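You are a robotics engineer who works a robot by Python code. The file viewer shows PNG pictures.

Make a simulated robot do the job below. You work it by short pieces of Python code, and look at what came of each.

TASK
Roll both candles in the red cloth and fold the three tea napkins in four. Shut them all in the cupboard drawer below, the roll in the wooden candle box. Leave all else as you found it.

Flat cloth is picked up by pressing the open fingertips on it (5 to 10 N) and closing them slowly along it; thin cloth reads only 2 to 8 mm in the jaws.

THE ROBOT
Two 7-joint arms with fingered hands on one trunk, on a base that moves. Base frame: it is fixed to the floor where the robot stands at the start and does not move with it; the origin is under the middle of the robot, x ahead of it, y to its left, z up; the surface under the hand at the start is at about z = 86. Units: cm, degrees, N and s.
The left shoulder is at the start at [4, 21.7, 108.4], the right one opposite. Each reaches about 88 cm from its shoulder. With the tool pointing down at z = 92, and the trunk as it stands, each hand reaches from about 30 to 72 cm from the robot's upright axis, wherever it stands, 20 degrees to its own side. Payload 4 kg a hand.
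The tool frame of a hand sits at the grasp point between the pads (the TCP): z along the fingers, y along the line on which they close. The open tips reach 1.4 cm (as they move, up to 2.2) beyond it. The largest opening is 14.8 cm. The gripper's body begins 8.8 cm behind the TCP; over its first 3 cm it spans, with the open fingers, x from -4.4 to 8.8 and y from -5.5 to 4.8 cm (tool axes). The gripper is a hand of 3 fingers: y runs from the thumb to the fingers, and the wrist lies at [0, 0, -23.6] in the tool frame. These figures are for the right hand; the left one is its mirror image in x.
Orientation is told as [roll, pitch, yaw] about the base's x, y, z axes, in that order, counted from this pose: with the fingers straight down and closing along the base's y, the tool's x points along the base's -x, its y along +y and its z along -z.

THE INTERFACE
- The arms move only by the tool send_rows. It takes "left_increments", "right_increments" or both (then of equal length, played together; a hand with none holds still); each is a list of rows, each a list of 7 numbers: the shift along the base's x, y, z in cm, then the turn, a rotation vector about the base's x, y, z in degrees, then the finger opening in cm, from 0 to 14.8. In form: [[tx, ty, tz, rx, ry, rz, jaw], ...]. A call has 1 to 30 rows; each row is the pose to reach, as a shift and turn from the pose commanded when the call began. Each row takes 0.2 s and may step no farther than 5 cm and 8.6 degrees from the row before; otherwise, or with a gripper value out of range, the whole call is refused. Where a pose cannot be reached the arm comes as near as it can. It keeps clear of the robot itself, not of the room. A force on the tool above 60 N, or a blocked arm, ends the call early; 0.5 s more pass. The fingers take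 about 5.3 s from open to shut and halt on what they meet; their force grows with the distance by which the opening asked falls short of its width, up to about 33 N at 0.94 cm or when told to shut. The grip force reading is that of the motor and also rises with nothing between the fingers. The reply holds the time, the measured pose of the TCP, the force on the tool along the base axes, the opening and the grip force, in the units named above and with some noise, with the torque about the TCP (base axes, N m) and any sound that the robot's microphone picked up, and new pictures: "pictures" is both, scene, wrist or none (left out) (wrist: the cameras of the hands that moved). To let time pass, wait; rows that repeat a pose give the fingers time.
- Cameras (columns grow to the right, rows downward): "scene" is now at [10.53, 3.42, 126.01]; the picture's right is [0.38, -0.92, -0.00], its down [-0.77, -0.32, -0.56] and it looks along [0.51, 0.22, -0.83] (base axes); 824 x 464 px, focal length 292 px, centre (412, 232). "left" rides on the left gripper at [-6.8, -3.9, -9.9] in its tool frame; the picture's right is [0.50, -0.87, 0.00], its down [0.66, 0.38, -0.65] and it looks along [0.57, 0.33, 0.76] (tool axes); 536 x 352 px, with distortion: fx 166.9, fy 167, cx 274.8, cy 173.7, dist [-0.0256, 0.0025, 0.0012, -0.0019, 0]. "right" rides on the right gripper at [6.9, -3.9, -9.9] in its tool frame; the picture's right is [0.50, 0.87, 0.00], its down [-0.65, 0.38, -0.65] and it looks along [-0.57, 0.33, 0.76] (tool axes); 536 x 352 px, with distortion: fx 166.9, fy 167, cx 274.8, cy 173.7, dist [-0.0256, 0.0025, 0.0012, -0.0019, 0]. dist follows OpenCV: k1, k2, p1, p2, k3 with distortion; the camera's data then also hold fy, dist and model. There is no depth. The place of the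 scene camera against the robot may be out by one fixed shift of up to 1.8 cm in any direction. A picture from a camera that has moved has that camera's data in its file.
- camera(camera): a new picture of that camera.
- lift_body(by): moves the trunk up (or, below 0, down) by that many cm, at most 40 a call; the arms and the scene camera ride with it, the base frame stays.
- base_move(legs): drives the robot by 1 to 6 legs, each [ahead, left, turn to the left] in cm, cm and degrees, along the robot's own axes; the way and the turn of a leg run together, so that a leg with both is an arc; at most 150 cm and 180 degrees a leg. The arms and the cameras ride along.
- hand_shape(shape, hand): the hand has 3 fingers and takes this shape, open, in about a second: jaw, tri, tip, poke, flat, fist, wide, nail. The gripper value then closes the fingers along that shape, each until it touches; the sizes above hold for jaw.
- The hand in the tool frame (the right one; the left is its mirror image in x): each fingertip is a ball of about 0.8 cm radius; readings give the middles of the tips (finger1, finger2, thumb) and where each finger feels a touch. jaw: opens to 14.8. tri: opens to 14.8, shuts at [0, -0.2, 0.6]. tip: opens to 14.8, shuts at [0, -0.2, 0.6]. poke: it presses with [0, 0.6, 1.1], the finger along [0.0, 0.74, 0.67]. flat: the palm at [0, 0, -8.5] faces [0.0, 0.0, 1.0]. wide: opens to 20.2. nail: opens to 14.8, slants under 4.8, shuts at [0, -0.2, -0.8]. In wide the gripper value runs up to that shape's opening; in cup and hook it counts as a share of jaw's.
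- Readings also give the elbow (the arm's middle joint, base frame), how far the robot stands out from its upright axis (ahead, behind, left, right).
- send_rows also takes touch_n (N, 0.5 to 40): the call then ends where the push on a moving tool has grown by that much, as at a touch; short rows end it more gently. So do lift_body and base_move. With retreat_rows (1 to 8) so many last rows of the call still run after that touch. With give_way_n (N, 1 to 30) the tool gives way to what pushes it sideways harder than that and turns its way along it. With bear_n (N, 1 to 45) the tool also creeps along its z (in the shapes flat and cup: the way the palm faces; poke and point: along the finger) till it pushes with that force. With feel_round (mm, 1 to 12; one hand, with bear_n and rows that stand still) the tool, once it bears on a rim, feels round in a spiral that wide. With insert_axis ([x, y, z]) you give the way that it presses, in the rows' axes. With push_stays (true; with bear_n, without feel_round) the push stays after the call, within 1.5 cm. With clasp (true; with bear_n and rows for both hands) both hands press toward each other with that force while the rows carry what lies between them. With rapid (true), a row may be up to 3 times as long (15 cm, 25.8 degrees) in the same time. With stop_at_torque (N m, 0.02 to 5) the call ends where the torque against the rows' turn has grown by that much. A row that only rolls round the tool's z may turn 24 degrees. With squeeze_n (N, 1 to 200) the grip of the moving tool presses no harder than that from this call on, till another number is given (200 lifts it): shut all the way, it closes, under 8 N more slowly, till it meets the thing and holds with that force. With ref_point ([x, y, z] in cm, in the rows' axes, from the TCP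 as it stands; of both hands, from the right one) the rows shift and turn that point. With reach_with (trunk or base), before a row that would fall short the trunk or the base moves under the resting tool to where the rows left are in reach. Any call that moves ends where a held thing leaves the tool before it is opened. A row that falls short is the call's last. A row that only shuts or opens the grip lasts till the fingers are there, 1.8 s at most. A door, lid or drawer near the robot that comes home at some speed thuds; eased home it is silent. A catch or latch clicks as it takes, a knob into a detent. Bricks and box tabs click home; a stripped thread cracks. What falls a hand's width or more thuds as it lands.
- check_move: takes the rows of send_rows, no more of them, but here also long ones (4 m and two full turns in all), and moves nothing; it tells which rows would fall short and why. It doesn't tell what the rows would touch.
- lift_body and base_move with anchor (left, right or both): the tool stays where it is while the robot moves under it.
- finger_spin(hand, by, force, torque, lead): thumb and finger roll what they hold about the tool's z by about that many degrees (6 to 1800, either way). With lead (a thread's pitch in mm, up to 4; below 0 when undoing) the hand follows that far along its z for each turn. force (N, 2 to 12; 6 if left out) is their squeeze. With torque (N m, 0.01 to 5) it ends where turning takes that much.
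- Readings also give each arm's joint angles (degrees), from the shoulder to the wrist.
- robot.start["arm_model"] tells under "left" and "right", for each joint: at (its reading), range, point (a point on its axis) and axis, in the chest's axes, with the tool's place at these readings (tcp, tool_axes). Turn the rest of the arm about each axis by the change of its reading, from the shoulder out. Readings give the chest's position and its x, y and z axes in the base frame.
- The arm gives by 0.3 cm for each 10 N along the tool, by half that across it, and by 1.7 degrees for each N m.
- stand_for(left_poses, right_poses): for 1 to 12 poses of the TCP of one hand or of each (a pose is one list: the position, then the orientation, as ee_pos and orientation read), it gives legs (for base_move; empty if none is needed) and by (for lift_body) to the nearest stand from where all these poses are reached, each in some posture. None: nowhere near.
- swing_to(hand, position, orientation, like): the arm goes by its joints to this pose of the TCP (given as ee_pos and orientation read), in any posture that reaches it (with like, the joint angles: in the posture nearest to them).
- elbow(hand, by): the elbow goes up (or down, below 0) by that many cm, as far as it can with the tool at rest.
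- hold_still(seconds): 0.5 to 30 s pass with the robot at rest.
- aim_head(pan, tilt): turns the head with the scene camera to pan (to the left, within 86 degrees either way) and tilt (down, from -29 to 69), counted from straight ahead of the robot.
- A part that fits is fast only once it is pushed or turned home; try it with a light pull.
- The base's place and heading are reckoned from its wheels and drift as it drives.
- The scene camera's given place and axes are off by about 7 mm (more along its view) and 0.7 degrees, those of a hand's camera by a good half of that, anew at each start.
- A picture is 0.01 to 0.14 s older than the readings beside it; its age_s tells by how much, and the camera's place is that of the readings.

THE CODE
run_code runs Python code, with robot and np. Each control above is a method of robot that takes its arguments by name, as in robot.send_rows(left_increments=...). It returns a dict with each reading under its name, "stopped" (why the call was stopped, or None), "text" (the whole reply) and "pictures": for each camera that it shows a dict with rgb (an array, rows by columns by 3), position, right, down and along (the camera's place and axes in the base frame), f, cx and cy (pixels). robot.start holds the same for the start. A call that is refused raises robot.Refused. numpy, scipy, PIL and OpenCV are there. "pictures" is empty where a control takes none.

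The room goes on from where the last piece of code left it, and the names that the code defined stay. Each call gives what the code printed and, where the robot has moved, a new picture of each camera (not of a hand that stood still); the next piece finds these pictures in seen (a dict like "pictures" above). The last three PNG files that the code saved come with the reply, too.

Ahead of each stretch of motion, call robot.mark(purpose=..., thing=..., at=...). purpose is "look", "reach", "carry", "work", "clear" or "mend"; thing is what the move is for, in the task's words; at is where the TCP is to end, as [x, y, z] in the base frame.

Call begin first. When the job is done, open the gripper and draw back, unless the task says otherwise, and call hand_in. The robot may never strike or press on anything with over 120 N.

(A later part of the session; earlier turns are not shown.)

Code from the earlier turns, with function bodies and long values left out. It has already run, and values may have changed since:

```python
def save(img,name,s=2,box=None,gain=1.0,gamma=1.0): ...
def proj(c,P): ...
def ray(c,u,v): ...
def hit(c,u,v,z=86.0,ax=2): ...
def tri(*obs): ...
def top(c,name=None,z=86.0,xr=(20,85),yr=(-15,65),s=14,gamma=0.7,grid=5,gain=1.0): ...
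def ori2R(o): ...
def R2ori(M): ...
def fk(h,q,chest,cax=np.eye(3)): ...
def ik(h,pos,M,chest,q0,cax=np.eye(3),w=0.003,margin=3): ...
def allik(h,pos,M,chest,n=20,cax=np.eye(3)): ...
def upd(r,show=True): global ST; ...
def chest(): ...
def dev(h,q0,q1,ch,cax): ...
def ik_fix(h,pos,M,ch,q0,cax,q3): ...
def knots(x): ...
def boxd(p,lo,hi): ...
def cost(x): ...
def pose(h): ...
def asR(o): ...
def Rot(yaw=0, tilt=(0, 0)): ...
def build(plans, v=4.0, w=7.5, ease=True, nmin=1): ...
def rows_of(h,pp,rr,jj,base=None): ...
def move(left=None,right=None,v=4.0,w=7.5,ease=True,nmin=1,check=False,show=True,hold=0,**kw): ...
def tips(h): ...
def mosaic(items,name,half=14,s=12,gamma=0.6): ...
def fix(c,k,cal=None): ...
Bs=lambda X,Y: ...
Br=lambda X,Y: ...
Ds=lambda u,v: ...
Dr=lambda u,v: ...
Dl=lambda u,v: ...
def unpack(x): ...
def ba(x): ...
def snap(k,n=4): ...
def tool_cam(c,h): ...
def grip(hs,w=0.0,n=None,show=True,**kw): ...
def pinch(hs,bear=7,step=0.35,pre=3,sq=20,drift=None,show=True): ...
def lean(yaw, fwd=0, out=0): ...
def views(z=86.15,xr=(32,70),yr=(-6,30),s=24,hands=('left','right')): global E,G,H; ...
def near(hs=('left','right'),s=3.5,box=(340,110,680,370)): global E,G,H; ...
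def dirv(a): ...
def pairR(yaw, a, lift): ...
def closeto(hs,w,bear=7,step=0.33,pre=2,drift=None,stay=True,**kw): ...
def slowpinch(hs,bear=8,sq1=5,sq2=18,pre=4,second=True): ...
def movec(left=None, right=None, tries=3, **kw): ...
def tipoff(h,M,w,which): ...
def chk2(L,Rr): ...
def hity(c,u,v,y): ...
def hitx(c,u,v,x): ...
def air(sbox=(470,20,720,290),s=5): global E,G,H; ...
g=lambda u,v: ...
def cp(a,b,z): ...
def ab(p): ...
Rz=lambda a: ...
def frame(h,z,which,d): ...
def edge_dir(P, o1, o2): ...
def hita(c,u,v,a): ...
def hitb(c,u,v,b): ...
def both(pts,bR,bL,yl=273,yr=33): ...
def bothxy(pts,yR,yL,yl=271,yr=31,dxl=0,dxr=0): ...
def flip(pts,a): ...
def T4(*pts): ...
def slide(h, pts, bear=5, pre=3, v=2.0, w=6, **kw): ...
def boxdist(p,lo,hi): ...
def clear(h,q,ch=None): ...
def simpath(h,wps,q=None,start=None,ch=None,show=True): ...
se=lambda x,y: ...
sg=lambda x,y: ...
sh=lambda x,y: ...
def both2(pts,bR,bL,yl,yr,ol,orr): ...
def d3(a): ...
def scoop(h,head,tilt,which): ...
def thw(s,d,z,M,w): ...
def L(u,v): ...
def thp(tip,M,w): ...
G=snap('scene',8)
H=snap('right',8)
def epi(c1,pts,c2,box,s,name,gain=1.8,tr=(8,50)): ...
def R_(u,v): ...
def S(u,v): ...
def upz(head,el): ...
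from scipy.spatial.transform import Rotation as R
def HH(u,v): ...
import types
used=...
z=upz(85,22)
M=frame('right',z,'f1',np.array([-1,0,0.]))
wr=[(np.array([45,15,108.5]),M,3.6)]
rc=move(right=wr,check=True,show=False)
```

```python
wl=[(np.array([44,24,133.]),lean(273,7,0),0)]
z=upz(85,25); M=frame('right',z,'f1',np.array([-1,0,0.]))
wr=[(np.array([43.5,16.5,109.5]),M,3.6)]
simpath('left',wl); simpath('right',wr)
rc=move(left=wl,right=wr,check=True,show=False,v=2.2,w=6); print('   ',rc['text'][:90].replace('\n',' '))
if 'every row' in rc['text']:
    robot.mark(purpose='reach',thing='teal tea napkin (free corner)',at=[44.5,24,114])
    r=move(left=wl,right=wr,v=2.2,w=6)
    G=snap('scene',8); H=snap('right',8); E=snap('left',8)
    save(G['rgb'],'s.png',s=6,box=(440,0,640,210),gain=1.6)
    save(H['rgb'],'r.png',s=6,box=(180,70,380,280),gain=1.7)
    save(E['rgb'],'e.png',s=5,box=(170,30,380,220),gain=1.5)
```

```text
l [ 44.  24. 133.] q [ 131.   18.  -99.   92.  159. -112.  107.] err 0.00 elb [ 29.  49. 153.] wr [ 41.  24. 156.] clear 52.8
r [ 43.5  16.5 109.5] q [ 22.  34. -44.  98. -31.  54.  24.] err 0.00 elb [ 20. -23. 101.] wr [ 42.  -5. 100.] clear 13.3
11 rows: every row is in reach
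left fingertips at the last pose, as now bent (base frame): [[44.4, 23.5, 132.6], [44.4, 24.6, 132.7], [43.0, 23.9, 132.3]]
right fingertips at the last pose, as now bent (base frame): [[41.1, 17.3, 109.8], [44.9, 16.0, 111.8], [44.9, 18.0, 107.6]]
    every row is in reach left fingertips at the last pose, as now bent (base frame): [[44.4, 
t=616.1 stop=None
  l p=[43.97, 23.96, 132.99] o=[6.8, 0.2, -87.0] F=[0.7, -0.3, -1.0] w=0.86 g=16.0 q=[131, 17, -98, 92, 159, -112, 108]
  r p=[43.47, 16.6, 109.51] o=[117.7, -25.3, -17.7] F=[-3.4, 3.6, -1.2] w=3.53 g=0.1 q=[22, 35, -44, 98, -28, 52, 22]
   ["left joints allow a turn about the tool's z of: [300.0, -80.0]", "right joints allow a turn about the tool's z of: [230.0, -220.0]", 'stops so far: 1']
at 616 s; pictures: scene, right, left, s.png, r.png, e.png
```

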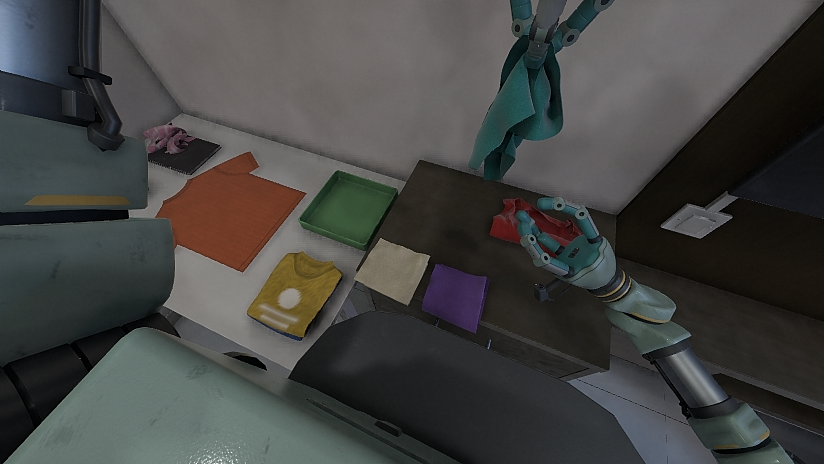

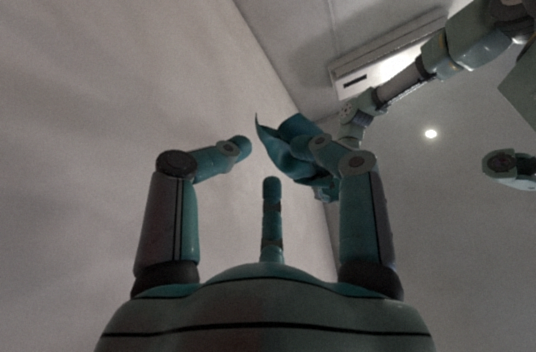

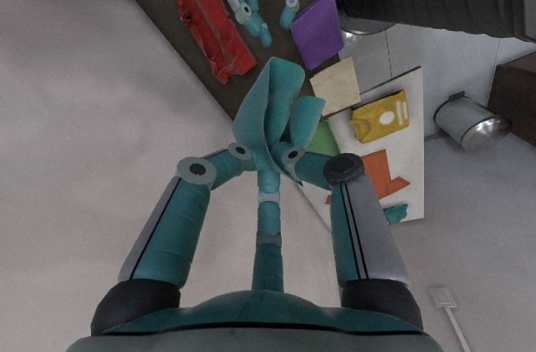

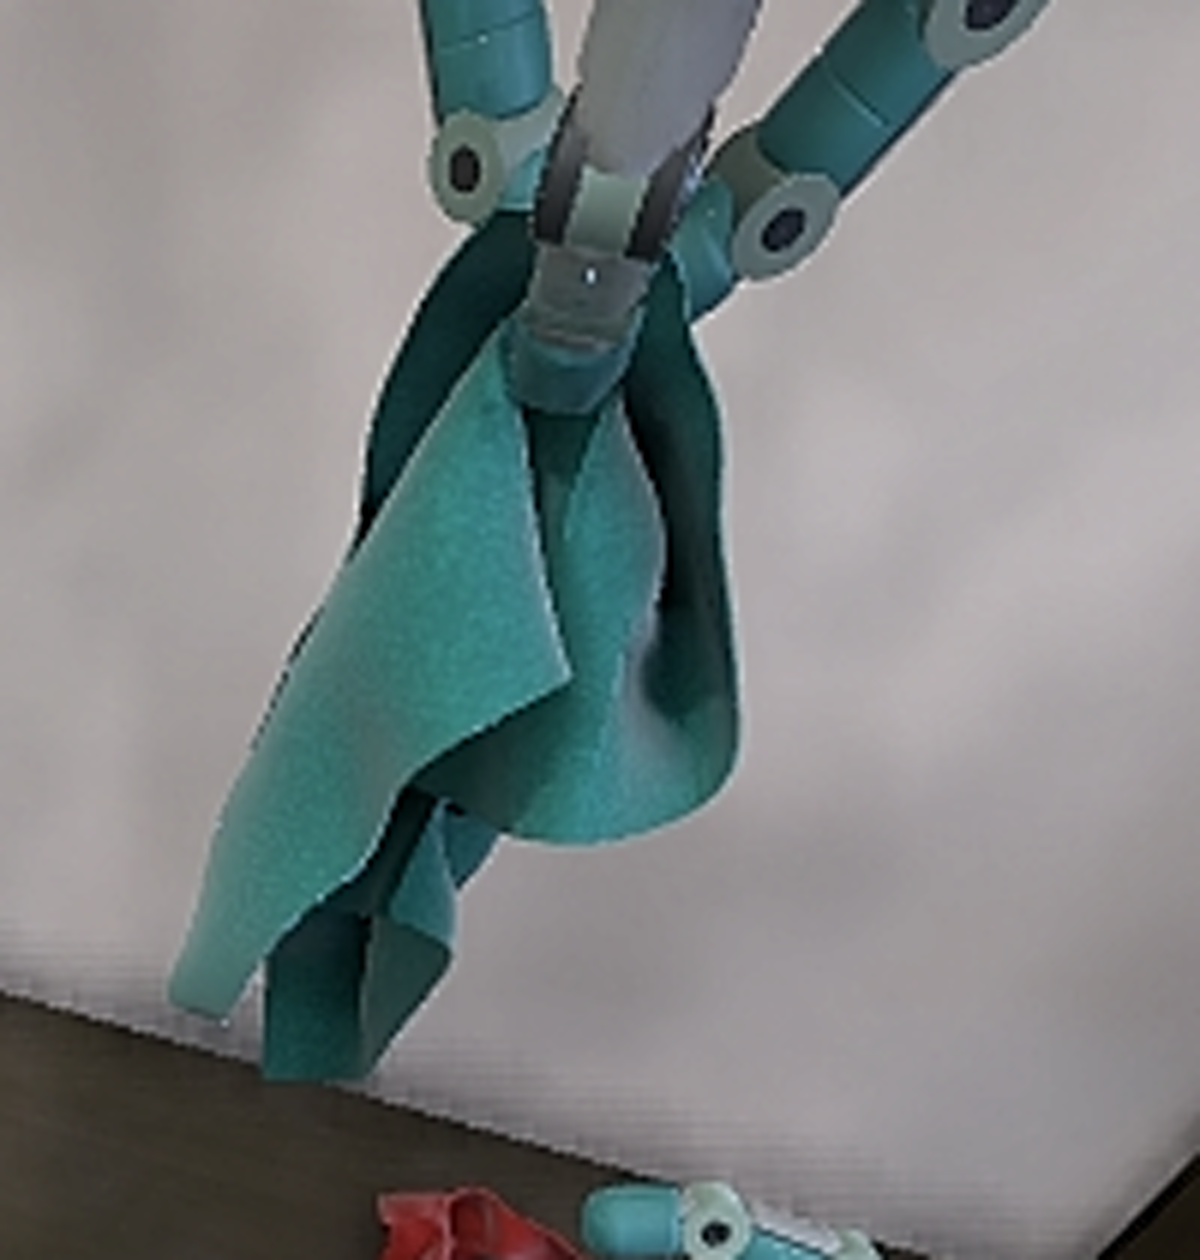

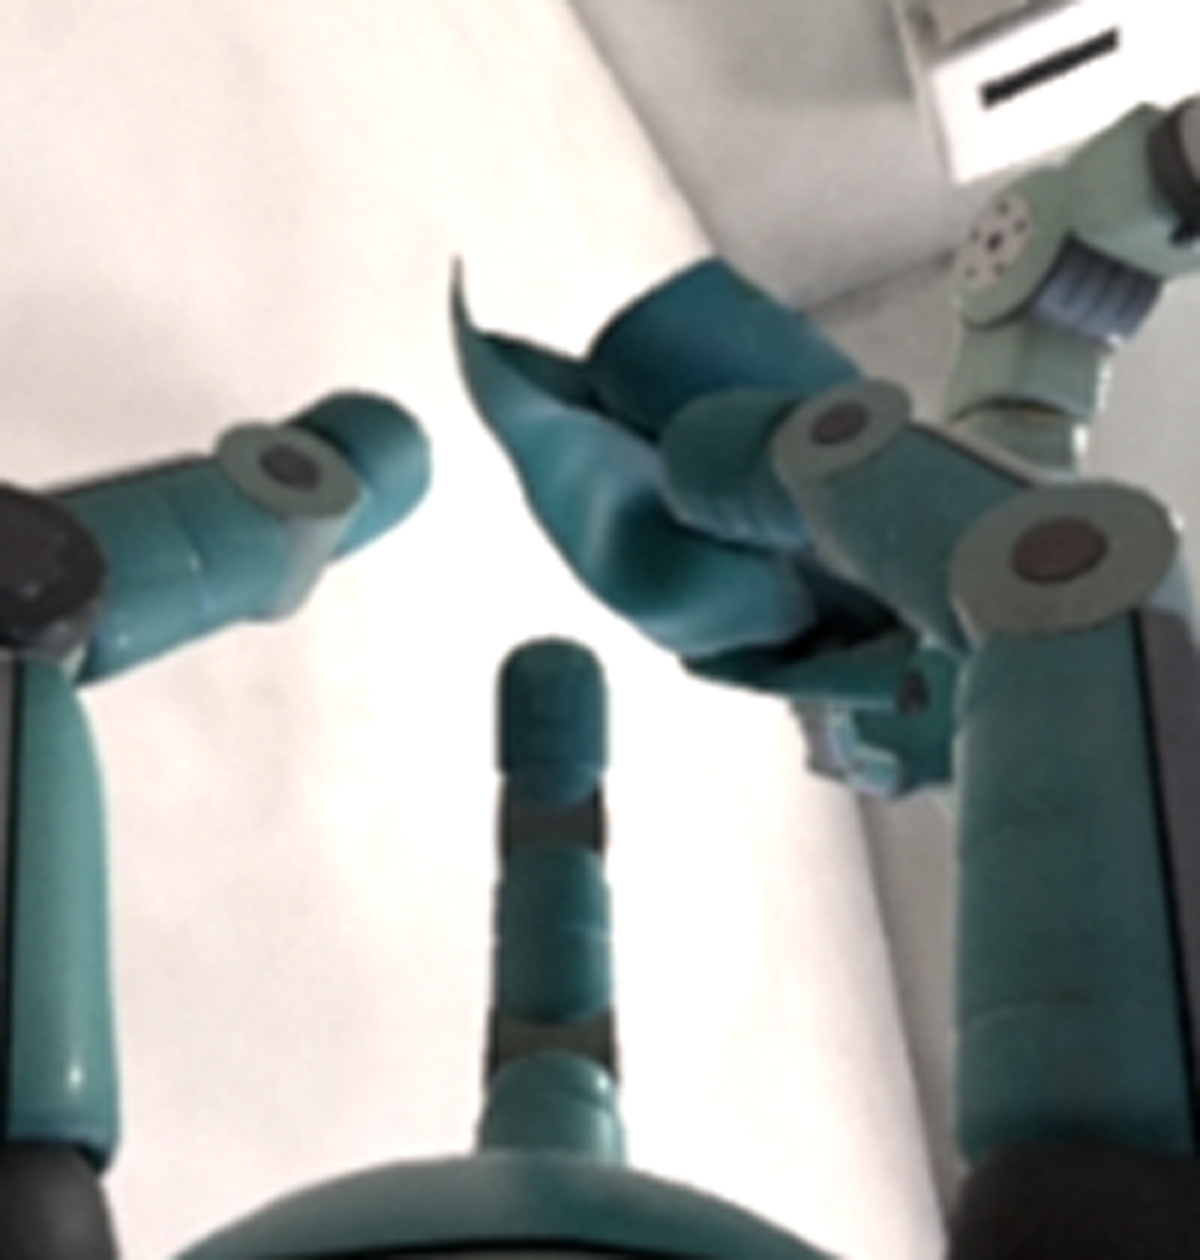

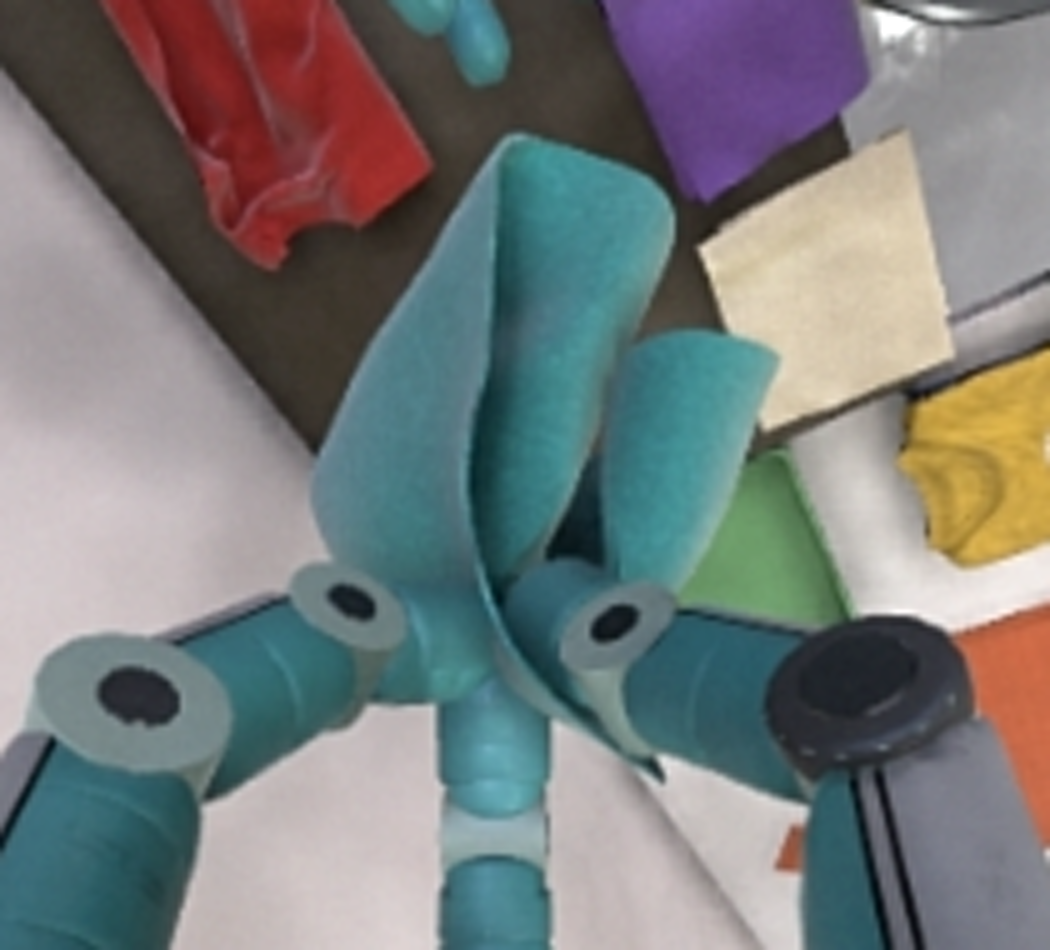

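```python
def S(u,v): return (G,440+u/6,0+v/6)
def HH(u,v): return (H,180+u/6,70+v/6)
for s in [(262,1078),(370,1080),(222,1020),(172,1000)]:
    print(s,tri(S(*s),HH(457,257)),tri(S(*s),HH(717,260)))
epi(H,[HH(457,257)[1:],HH(460,350)[1:],HH(490,425)[1:],HH(540,530)[1:],HH(476,330)[1:],HH(582,360)[1:]],G,(455,110,545,200),12,'s.png',tr=(12,40),gain=2.2)
save(H['rgb'],'r.png',s=12,box=(235,100,335,190),gain=3.0)
```

```text
(262, 1078) (array([ 45.53,  25.99, 111.94]), array([0.02, 0.02])) (array([ 41.4 ,  25.73, 115.63]), array([0.41, 0.41]))
(370, 1080) (array([ 45.72,  24.15, 111.7 ]), array([1.2, 1.2])) (array([ 41.8 ,  24.08, 115.18]), array([1.48, 1.48]))
(222, 1020) (array([ 46.1 ,  27.44, 113.06]), array([0.13, 0.13])) (array([ 41.57,  26.98, 116.9 ]), array([0.35, 0.35]))
(172, 1000) (array([ 46.2 ,  28.55, 113.54]), array([0.59, 0.59])) (array([ 41.48,  27.95, 117.49]), array([0.03, 0.03]))
at 616 s; pictures: s.png, r.png
```

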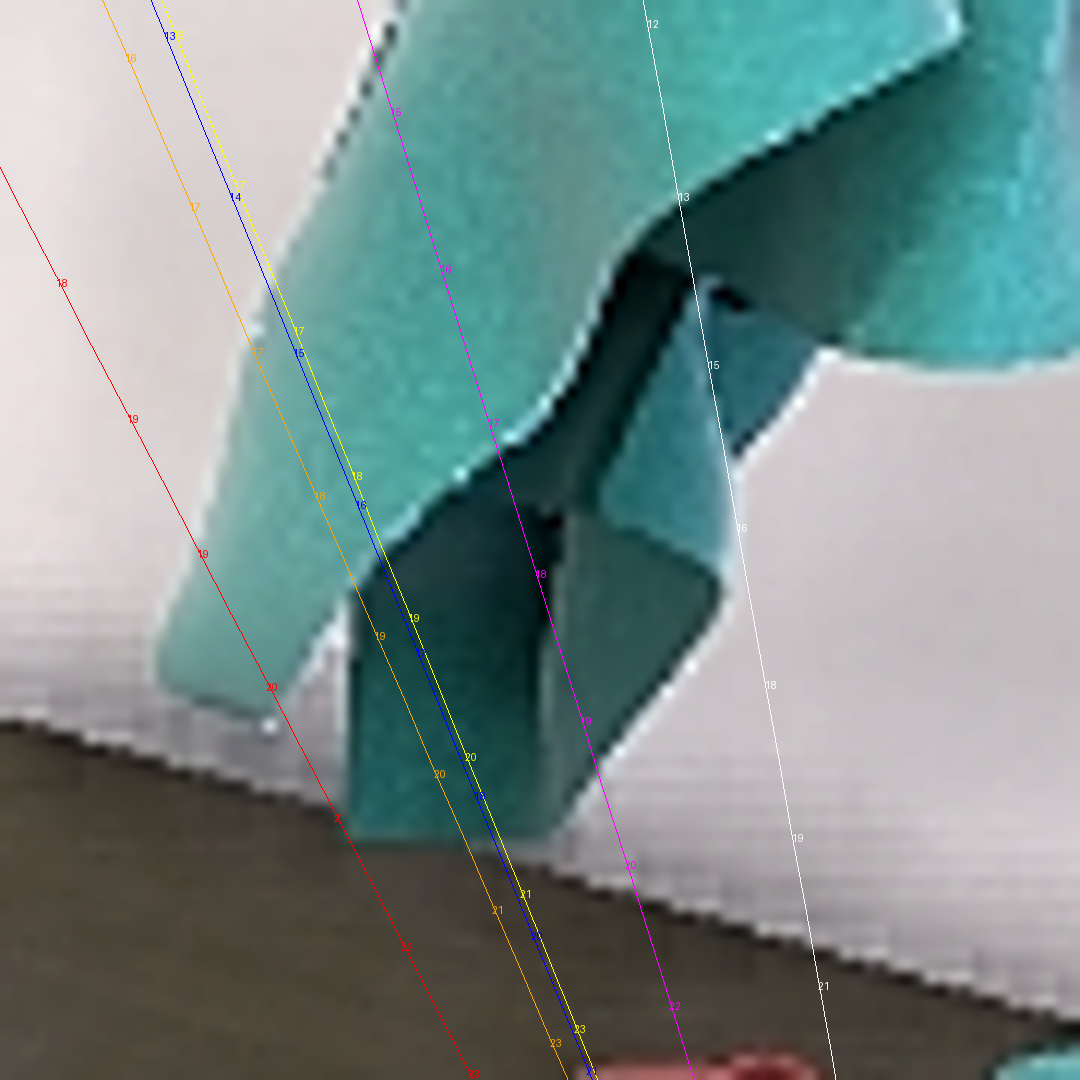

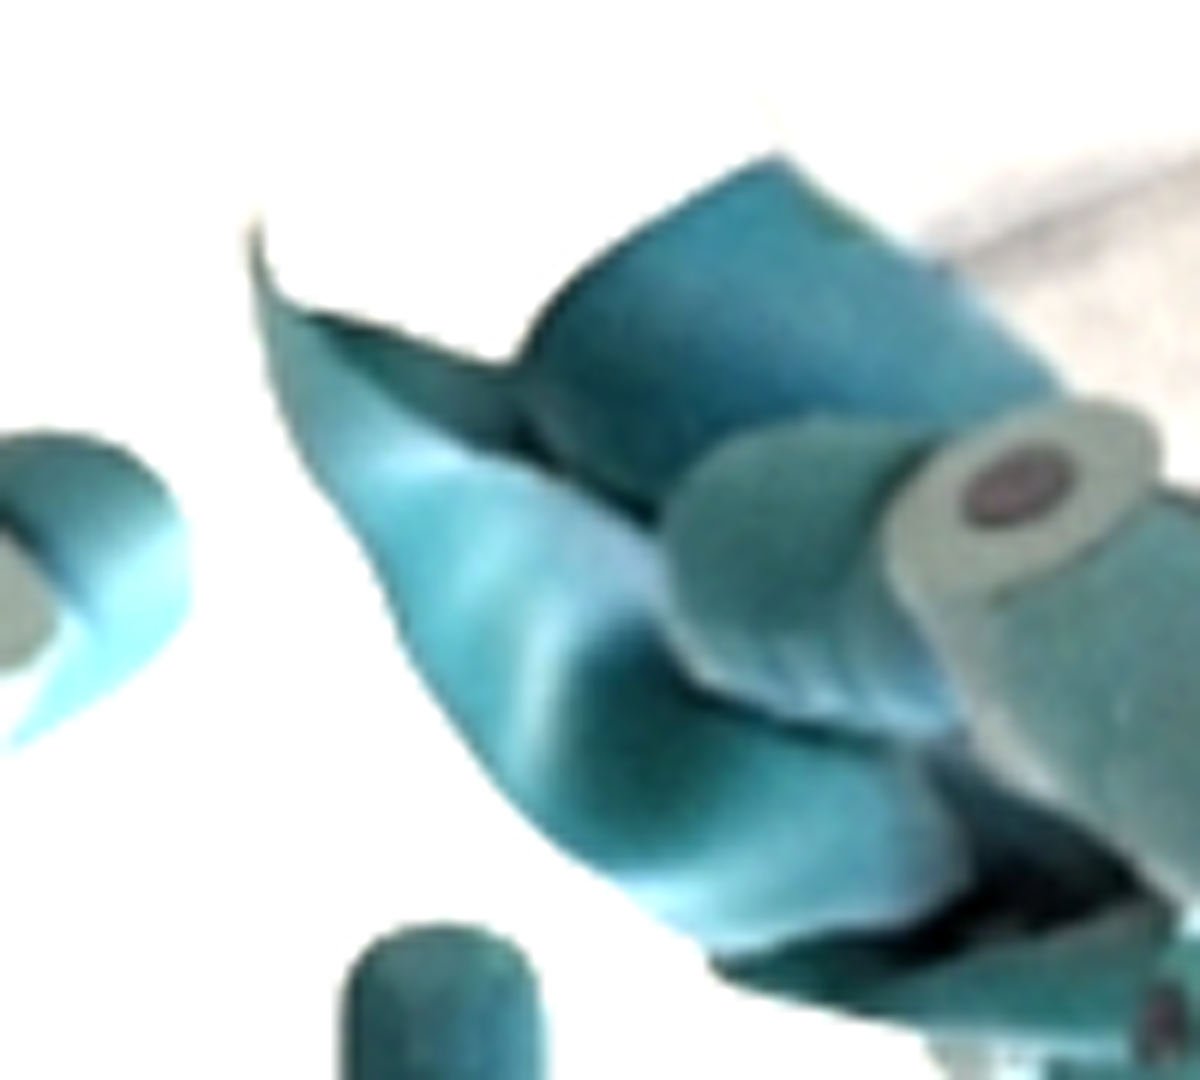

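```python
def S2(u,v): return (G,455+u/12,110+v/12)
def H2(u,v): return (H,235+u/12,100+v/12)
def match(pts_h,poly_s,fs,fh):
    out=[]
    for l in pts_h:
        res=[]
        for i in range(len(poly_s)-1):
            for t in np.linspace(0,1,30):
                s=np.array(poly_s[i])*(1-t)+np.array(poly_s[i+1])*t
                P,er=tri(fs(*s),fh(*l)); res.append((er[0],i+t,P))
        er,t,P=min(res,key=lambda x:x[0]); print(l,round(t,2),round(er,2),P); out.append(P)
    return out
print('A'); A_=match([(255,225),(275,290),(310,315)],[(348,835),(352,600),(356,500)],S2,H2)
print('B'); B_=match([(255,225),(275,300),(300,345),(370,400),(450,450),(540,475),(640,550)],[(348,835),(550,838),(722,595),(735,470),(700,290)],S2,H2)
print('crease'); K_=match([(270,380),(330,490)],[(550,838),(545,650),(565,510)],S2,H2)
print(pose('left')[0])
```

```text
A
(255, 225) 0.48 0.01 [ 46.32  26.44 113.18]
(275, 290) 1.03 0.0 [ 46.98  26.95 114.64]
(310, 315) 1.48 0.0 [ 46.95  27.07 115.38]
B
(255, 225) 0.28 0.01 [ 45.72  25.25 112.1 ]
(275, 300) 0.59 0.01 [ 45.78  24.47 112.38]
(300, 345) 0.76 0.01 [ 45.71  24.03 112.64]
(370, 400) 0.93 0.02 [ 45.32  23.55 113.24]
(450, 450) 1.1 0.01 [ 44.96  23.26 114.16]
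(540, 475) 1.17 0.0 [ 44.37  23.17 115.04]
(640, 550) 1.45 0.01 [ 43.99  22.89 116.65]
crease
(270, 380) 0.0 0.11 [ 46.05  23.53 112.49]
(330, 490) 1.24 0.0 [ 47.    24.44 115.3 ]
[ 43.97  23.96 132.99]
at 616 s; pictures: none, as the robot has not moved
```

```python
pL,ML=pose('left'); pR,MR=pose('right')
Cn=np.array([45.53,25.99,111.94]); dg=np.array([0.41,-0.46,0.785]); dg/=np.linalg.norm(dg); nc=np.array([-0.88,0.01,0.47])
for rot,newp in [(65,(44,24,134.)),(78,(44,24,134.)),(-230,(44,24,134.))]:
    newp=np.array(newp)
    wl=[(pL+(newp-pL)*f,lean(273+rot*f,7+3*f,0),0) for f in ((0.5,1) if rot>0 else (0.33,0.66,1))]
    print('rot',rot); simpath('left',wl)
    if rot>0:
        rc=move(left=wl,check=True,show=False); print('   ',rc['text'][:120].replace('\n',' '))
    C2=newp+Rz(rot)@(Cn-pL); d2=Rz(rot)@dg; n2=Rz(rot)@nc
    for head,el in ([(45,42),(60,42)] if rot>0 else [(85,45)]):
        z=upz(head,el)
        for wh in ('f2',):
            M=frame('right',z,wh,n2); T=C2+2.3*d2-0.6*z
            print(head,el,wh,'angle',np.degrees(np.arccos(z@d2)).round(0),'oop',np.degrees(np.arcsin(z@n2)).round(0))
            wr=[(T-4*z,M,3.4),(T,M,3.4)]
            simpath('right',wr)
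            rc=move(right=wr,check=True,show=False); print('   ',rc['text'][:120].replace('\n',' '))
```

```text
rot 65
l [ 44.   24.  133.5] q [ 138.   17. -108.   92.  159. -103.  132.] err 0.00 elb [ 26.  48. 155.] wr [ 41.  24. 157.] clear 55.1
l [ 44.  24. 134.] q [ 144.   15. -116.   93.  161.  -95.  156.] err 0.00 elb [ 24.  47. 158.] wr [ 40.  24. 157.] clear 56.3
11 rows: every row is in reach
left fingertips at the last pose, as now bent (base frame): [[44.7, 24.2, 133.7], [43.6, 24.6, 133.6], [43.7, 23.1, 133.4]]
    every row is in reach left fingertips at the last pose, as now bent (base frame): [[44.7, 24.2, 133.7], [43.6, 24.6, 133
45 42 f2 angle 22.0 oop -18.0
r [ 41.8  24.3 111.7] q [ -4.  -3. -26. 104. -37.  38. -21.] err 0.00 elb [ 5. -2. 93.] wr [29. 12. 96.] clear 10.6
r [ 43.9  26.4 114.4] q [  1.  -5. -27. 104. -37.  33. -18.] err 0.00 elb [ 8.  0. 93.] wr [31. 14. 99.] clear 11.5
10 rows: every row is in reach
right fingertips at the last pose, as now bent (base frame): [[42.8, 28.6, 114.4], [43.6, 24.9, 116.7], [46.5, 26.3, 113.3]]
    every row is in reach right fingertips at the last pose, as now bent (base frame): [[42.8, 28.6, 114.4], [43.6, 24.9, 11
60 42 f2 angle 31.0 oop -20.0
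r [ 42.5  23.7 111.7] q [  4.   5. -28. 100. -38.  45. -22.] err 0.00 elb [10. -6. 93.] wr [34.  9. 96.] clear 9.5
r [ 44.   26.3 114.4] q [  8.   3. -30. 101. -38.  39. -19.] err 0.00 elb [13. -4. 94.] wr [35. 11. 99.] clear 10.5
10 rows: every row is in reach
right fingertips at the last pose, as now bent (base frame): [[42.7, 28.4, 113.9], [43.5, 25.0, 116.8], [46.7, 26.4, 113.7]]
    every row is in reach right fingertips at the last pose, as now bent (base frame): [[42.7, 28.4, 113.9], [43.5, 25.0, 11
rot 78
l [ 44.   24.  133.5] q [ 139.   16. -110.   92.  160. -101.  136.] err 0.00 elb [ 26.  47. 156.] wr [ 41.  24. 157.] clear 55.2
l [ 44.  24. 134.] q [ 144.   15. -116.   93.  161.  -94.  169.] err 0.07 elb [ 24.  47. 158.] wr [ 40.  24. 157.] clear 56.6
12 rows: every row is in reach
left fingertips at the last pose, as now bent (base frame): [[44.6, 24.4, 133.7], [43.5, 24.5, 133.6], [43.9, 23.1, 133.4]]
    every row is in reach left fingertips at the last pose, as now bent (base frame): [[44.6, 24.4, 133.7], [43.5, 24.5, 133
45 42 f2 angle 14.0 oop -14.0
r [ 41.2  24.2 111.7] q [ -4.  -2. -28. 105. -33.  37. -13.] err 0.00 elb [ 5. -2. 93.] wr [29. 12. 96.] clear 10.9
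r [ 43.3  26.3 114.4] q [  1.  -4. -29. 105. -33.  31. -11.] err 0.00 elb [ 8. -1. 93.] wr [31. 14. 99.] clear 11.7
9 rows: every row is in reach
right fingertips at the last pose, as now bent (base frame): [[41.9, 28.4, 114.7], [43.5, 24.6, 116.5], [45.7, 26.7, 113.1]]
    every row is in reach right fingertips at the last pose, as now bent (base frame): [[41.9, 28.4, 114.7], [43.5, 24.6, 11
60 42 f2 angle 23.0 oop -18.0
r [ 41.9  23.7 111.7] q [  4.   7. -30. 101. -34.  43. -13.] err 0.00 elb [10. -7. 93.] wr [33.  9. 96.] clear 9.7
r [ 43.3  26.3 114.4] q [  8.   4. -32. 102. -34.  37. -10.] err 0.00 elb [13. -5. 94.] wr [35. 11. 99.] clear 10.6
8 rows: every row is in reach
right fingertips at the last pose, as now bent (base frame): [[41.8, 28.2, 114.3], [43.4, 24.8, 116.7], [45.9, 26.8, 113.4]]
    every row is in reach right fingertips at the last pose, as now bent (base frame): [[41.8, 28.2, 114.3], [43.4, 24.8, 11
rot -230
l [ 44.   24.  133.3] q [ 118.   18.  -78.   92.  161. -135.   53.] err 0.00 elb [ 33.  49. 147.] wr [ 41.  24. 157.] clear 52.6
l [ 44.   24.  133.7] q [ 118.   18.  -77.   92.  161. -137.  -21.] err 0.00 elb [ 33.  49. 147.] wr [ 40.  24. 157.] clear 52.5
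l [ 44.  24. 134.] q [ 117.   18.  -76.   93.  161. -138.  -98.] err 0.00 elb [ 33.  49. 147.] wr [ 40.  24. 157.] clear 52.5
85 45 f2 angle 7.0 oop -6.0
r [ 41.4  22.1 111.5] q [ 19.  18. -43.  89. -26.  66.  12.] err 0.00 elb [ 19. -13.  97.] wr [40.  5. 95.] clear 8.5
r [ 41.6  24.9 114.3] q [ 21.  15. -44.  92. -25.  58.  15.] err 0.00 elb [ 20. -11.  97.] wr [40.  8. 98.] clear 9.4
6 rows: every row is in reach
right fingertips at the last pose, as now bent (base frame): [[39.2, 25.3, 115.0], [43.2, 23.7, 116.2], [42.9, 26.9, 113.0]]
    every row is in reach right fingertips at the last pose, as now bent (base frame): [[39.2, 25.3, 115.0], [43.2, 23.7, 11
at 616 s; pictures: scene
```

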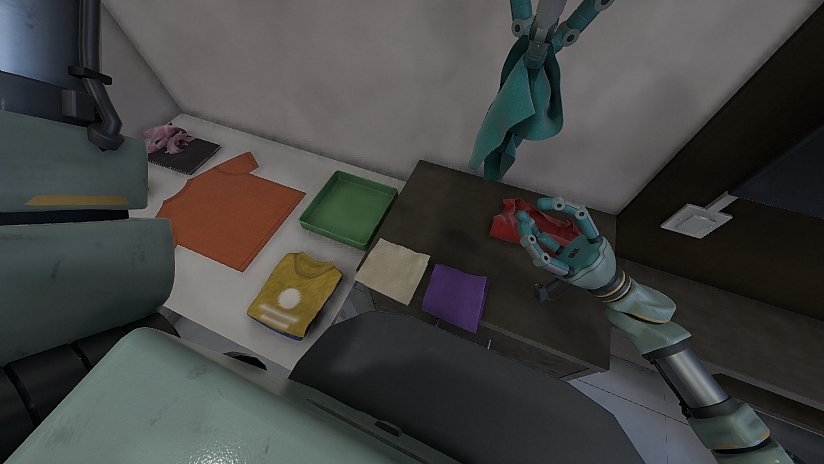

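```python
rot=75; newp=np.array([44,24,134.])
wl=[(pL+(newp-pL)*f,lean(273+rot*f,7+3*f,0),0) for f in (0.5,1)]
C2=newp+Rz(rot)@(Cn-pL); d2=Rz(rot)@dg; n2=Rz(rot)@nc
z=upz(58,42); M=frame('right',z,'f2',n2); T=C2+2.3*d2-0.6*z
pre=T-2.7*z-2.7*d2
print(C2,T,pre)
Mh=R.from_rotvec(0.5*R.from_matrix(M@MR.T).as_rotvec()).as_matrix()@MR
wr=[((pR+pre)/2+[-0.5,0,-0.3],Mh,3.4),(pre,M,3.4)]
simpath('right',wr)
rc=move(left=wl,right=wr,check=True,show=False,v=1.5,w=5); print('   ',rc['text'][:90].replace('\n',' '))
if 'every row' in rc['text']:
    r=move(left=wl,right=wr,v=1.5,w=5,hold=2)
    G=snap('scene',8); H=snap('right',8); E=snap('left',8)
    save(G['rgb'],'s.png',s=6,box=(430,20,630,230),gain=1.6)
    save(H['rgb'],'r.png',s=6,box=(180,70,380,280),gain=1.9)
```

```text
[ 42.44292828  26.03224695 112.95      ] [ 43.47524753  26.29245287 114.35771162] [ 40.92273932  23.84149696 110.42722726]
r [ 41.7  20.2 109.7] q [ 10.  22. -36. 104. -30.  42.   6.] err 0.00 elb [ 14. -16.  96.] wr [35.  1. 97.] clear 10.5
r [ 40.9  23.8 110.4] q [  1.   5. -30. 101. -35.  45. -17.] err 0.00 elb [ 8. -6. 93.] wr [32.  9. 95.] clear 8.8
17 rows: every row is in reach
left fingertips at the last pose, as now bent (base frame): [[44.6, 24.3, 133.7], [43.5, 24.6, 133.6], [43.9, 23.1, 133.4]]
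right fingertips at the last pose, as now bent (base frame): [[39.4, 25.8, 110.3], [40.9, 22.4, 112.8], [43.5, 24.3, 109.4]]
    every row is in reach left fingertips at the last pose, as now bent (base frame): [[44.6, 
t=620.6 stop=None
  l p=[44.01, 24.11, 133.98] o=[3.1, -9.9, -12.0] F=[-0.3, -0.1, 0.1] w=0.84 g=16.1 q=[147, 13, -119, 93, 162, -91, 163]
  r p=[40.89, 23.88, 110.46] o=[142.0, -31.8, -65.4] F=[-2.5, 5.9, -0.3] w=3.41 g=0.0 q=[1, 5, -30, 101, -34, 44, -17]
   ["left joints allow a turn about the tool's z of: [360.0, -10.0]", "right joints allow a turn about the tool's z of: [310.0, -20.0]", 'stops so far: 1']
at 621 s; pictures: scene, right, left, s.png, r.png
```

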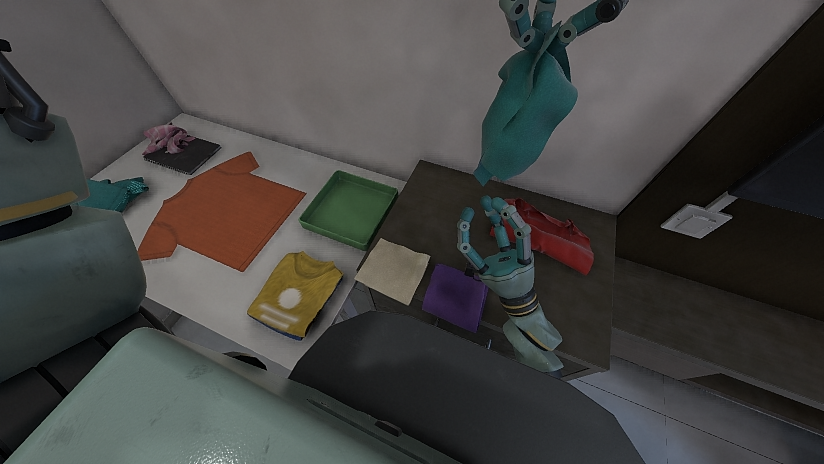

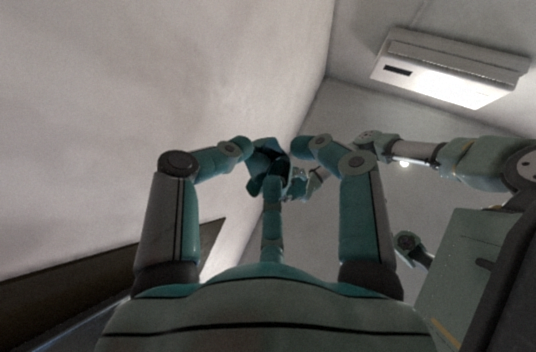

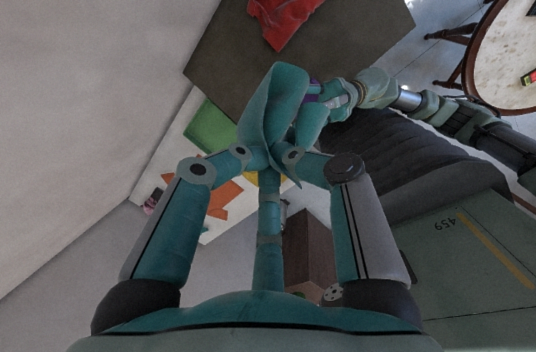

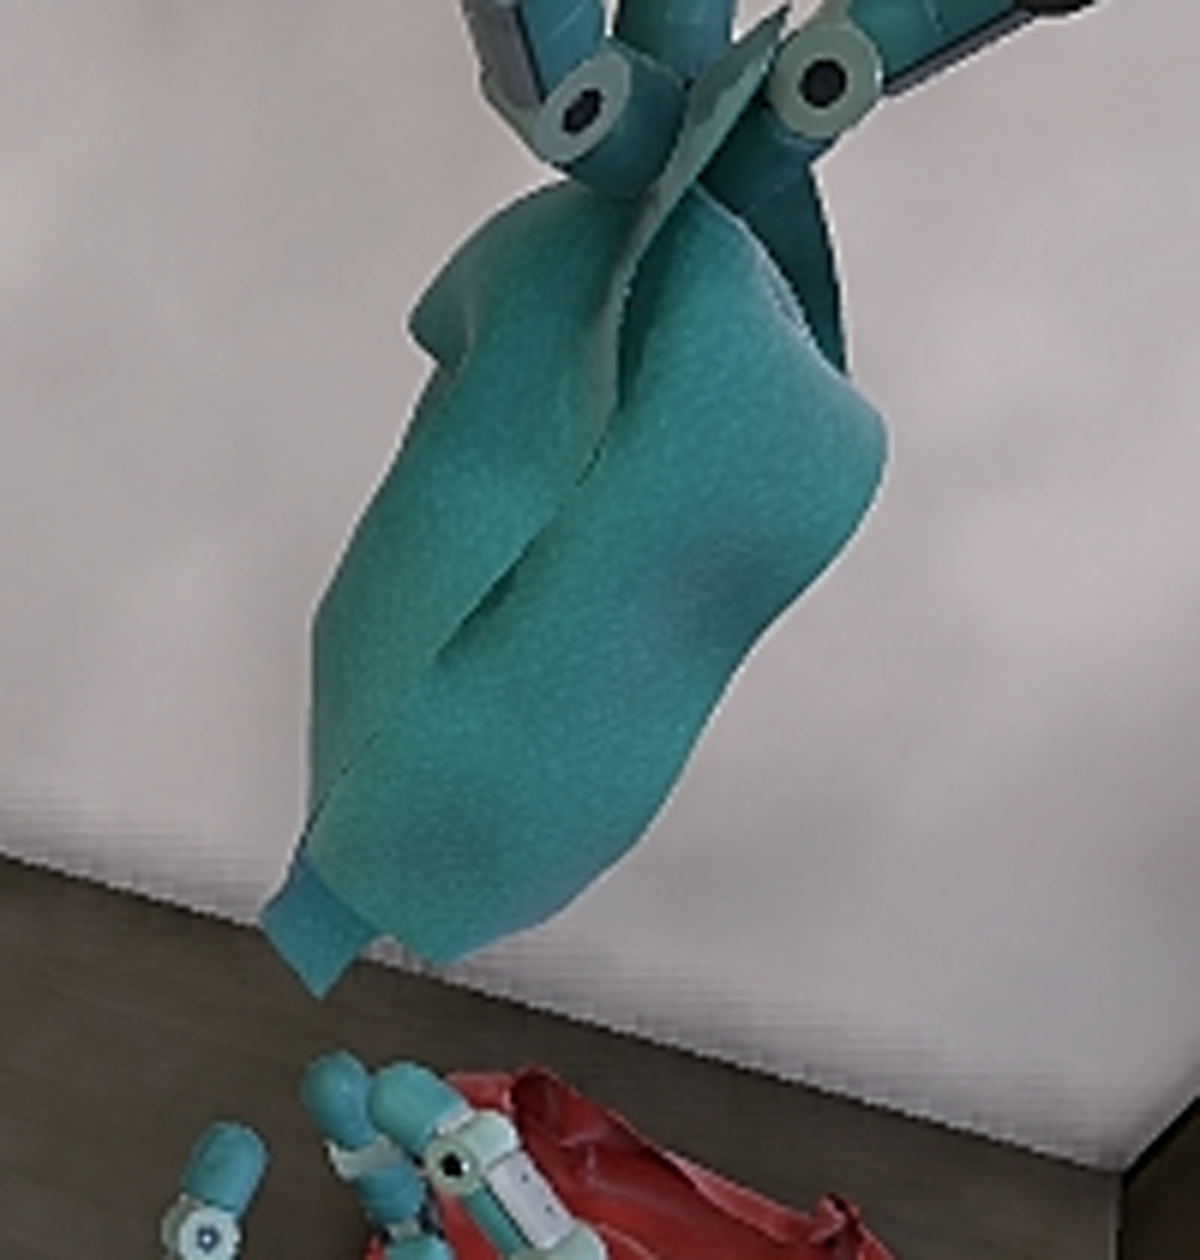

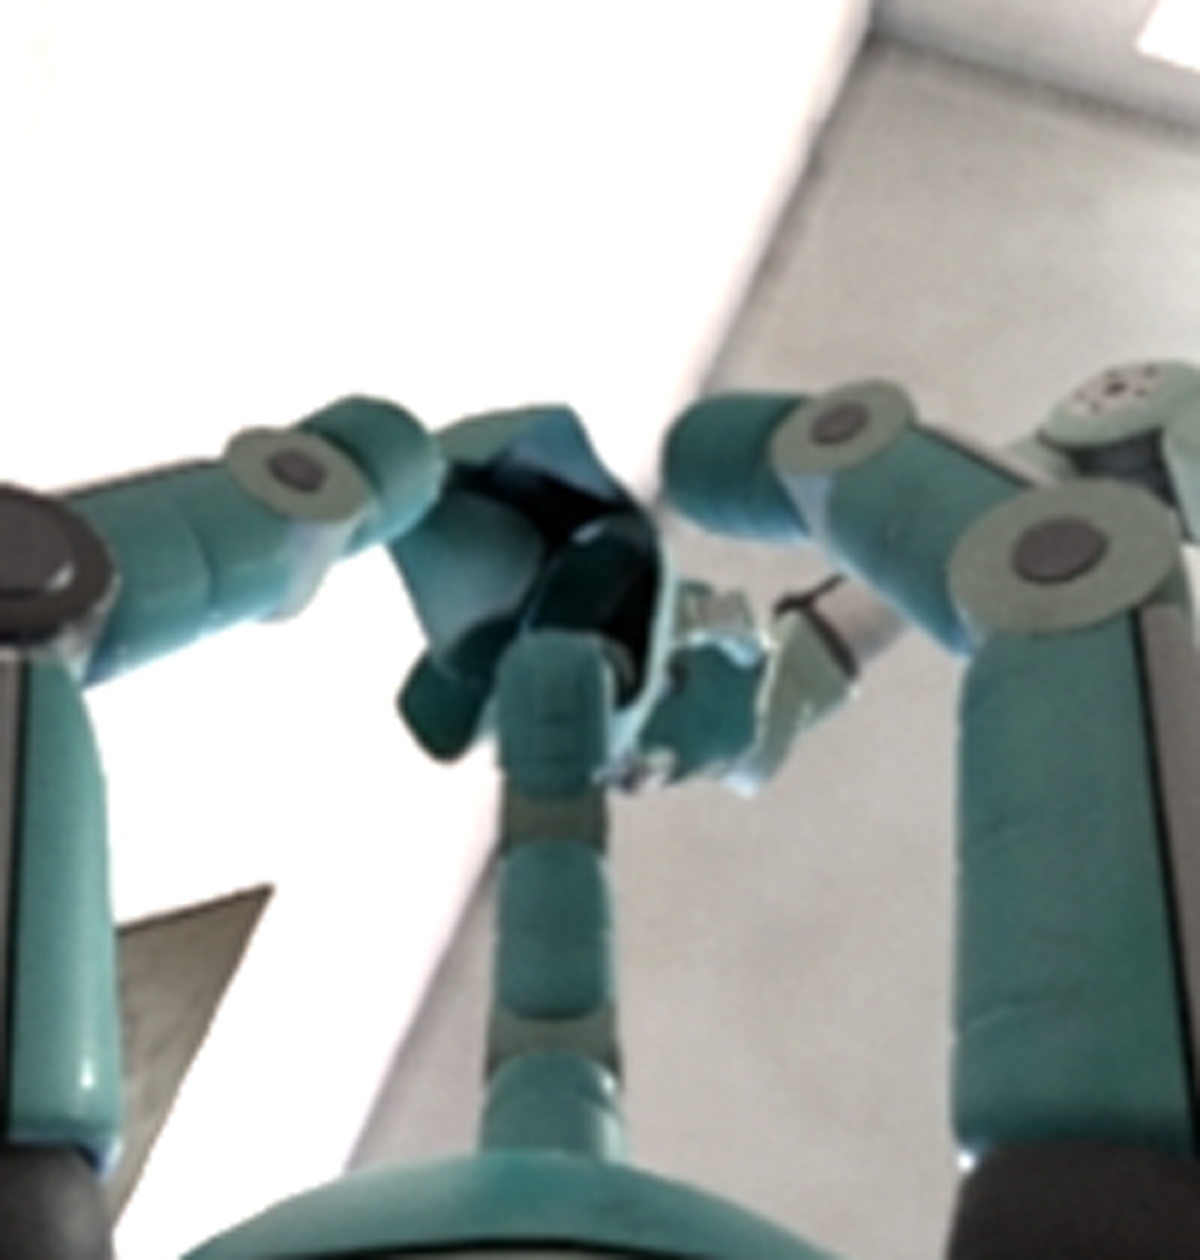

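```python
def S(u,v): return (G,430+u/6,20+v/6)
def HH(u,v): return (H,180+u/6,70+v/6)
C3=tri(S(320,1000),HH(568,405)); print(C3, 'pred',C2)
print('A'); A_=match([(590,460),(620,500),(655,525)],[(320,1000),(258,918),(305,840)],S,HH)
print('B'); B_=match([(520,407),(480,415),(440,435)],[(320,1000),(360,948),(395,935)],S,HH)
print('mag',tri(S(435,965),HH(610,520)),tri(S(435,965),HH(530,610)))
save(H['rgb'],'r.png',s=14,box=(235,125,315,205),gain=3.0)
print(tips('right'))
```

```text
(array([ 42.6 ,  26.17, 113.07]), array([0.73, 0.73])) pred [ 42.44292828  26.03224695 112.95      ]
A
(590, 460) 1.76 0.0 [ 42.85  27.02 117.36]
(620, 500) 0.38 0.01 [ 41.52  26.06 115.28]
(655, 525) 0.34 0.01 [ 40.86  25.91 115.88]
B
(520, 407) 0.0 0.5 [ 43.14  26.02 112.63]
(480, 415) 0.0 0.27 [ 43.54  25.85 112.3 ]
(440, 435) 0.07 0.0 [ 43.94  25.59 112.15]
mag (array([ 41.93,  24.38, 116.07]), array([1.39, 1.39])) (array([ 42.54,  23.33, 115.83]), array([0.29, 0.29]))
[[ 39.32  25.91 110.31]
 [ 40.84  22.53 112.73]
 [ 43.37  24.33 109.48]]
at 621 s; pictures: r.png
```

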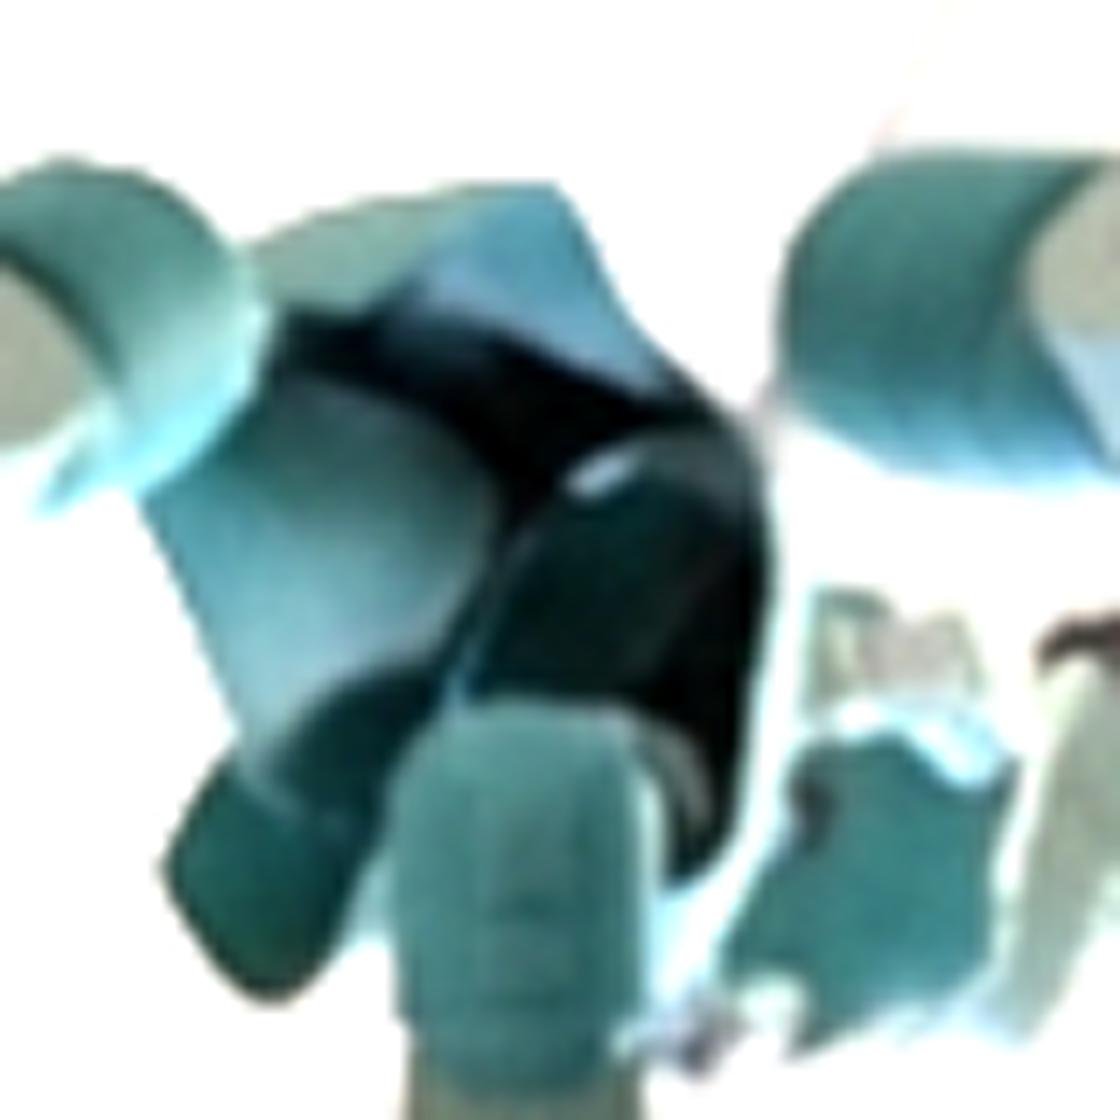

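```python
epi(G,[S(320,1000)[1:],S(258,918)[1:],S(435,965)[1:],S(305,840)[1:],S(375,935)[1:]],H,(225,115,325,215),12,'r.png',tr=(38,54),gain=2.6)
epi(H,[HH(568,405)[1:],(235+375/14,125+330/14),(235+570/14,125+490/14),(235+660/14,125+390/14)],G,(460,150,530,220),16,'s.png',tr=(8,24),gain=2.2)
print(proj(H,C2),proj(G,C2))
```

```text
[271.17906004 145.13388122] [478.87015216 188.05820348]
at 621 s; pictures: r.png, s.png
```

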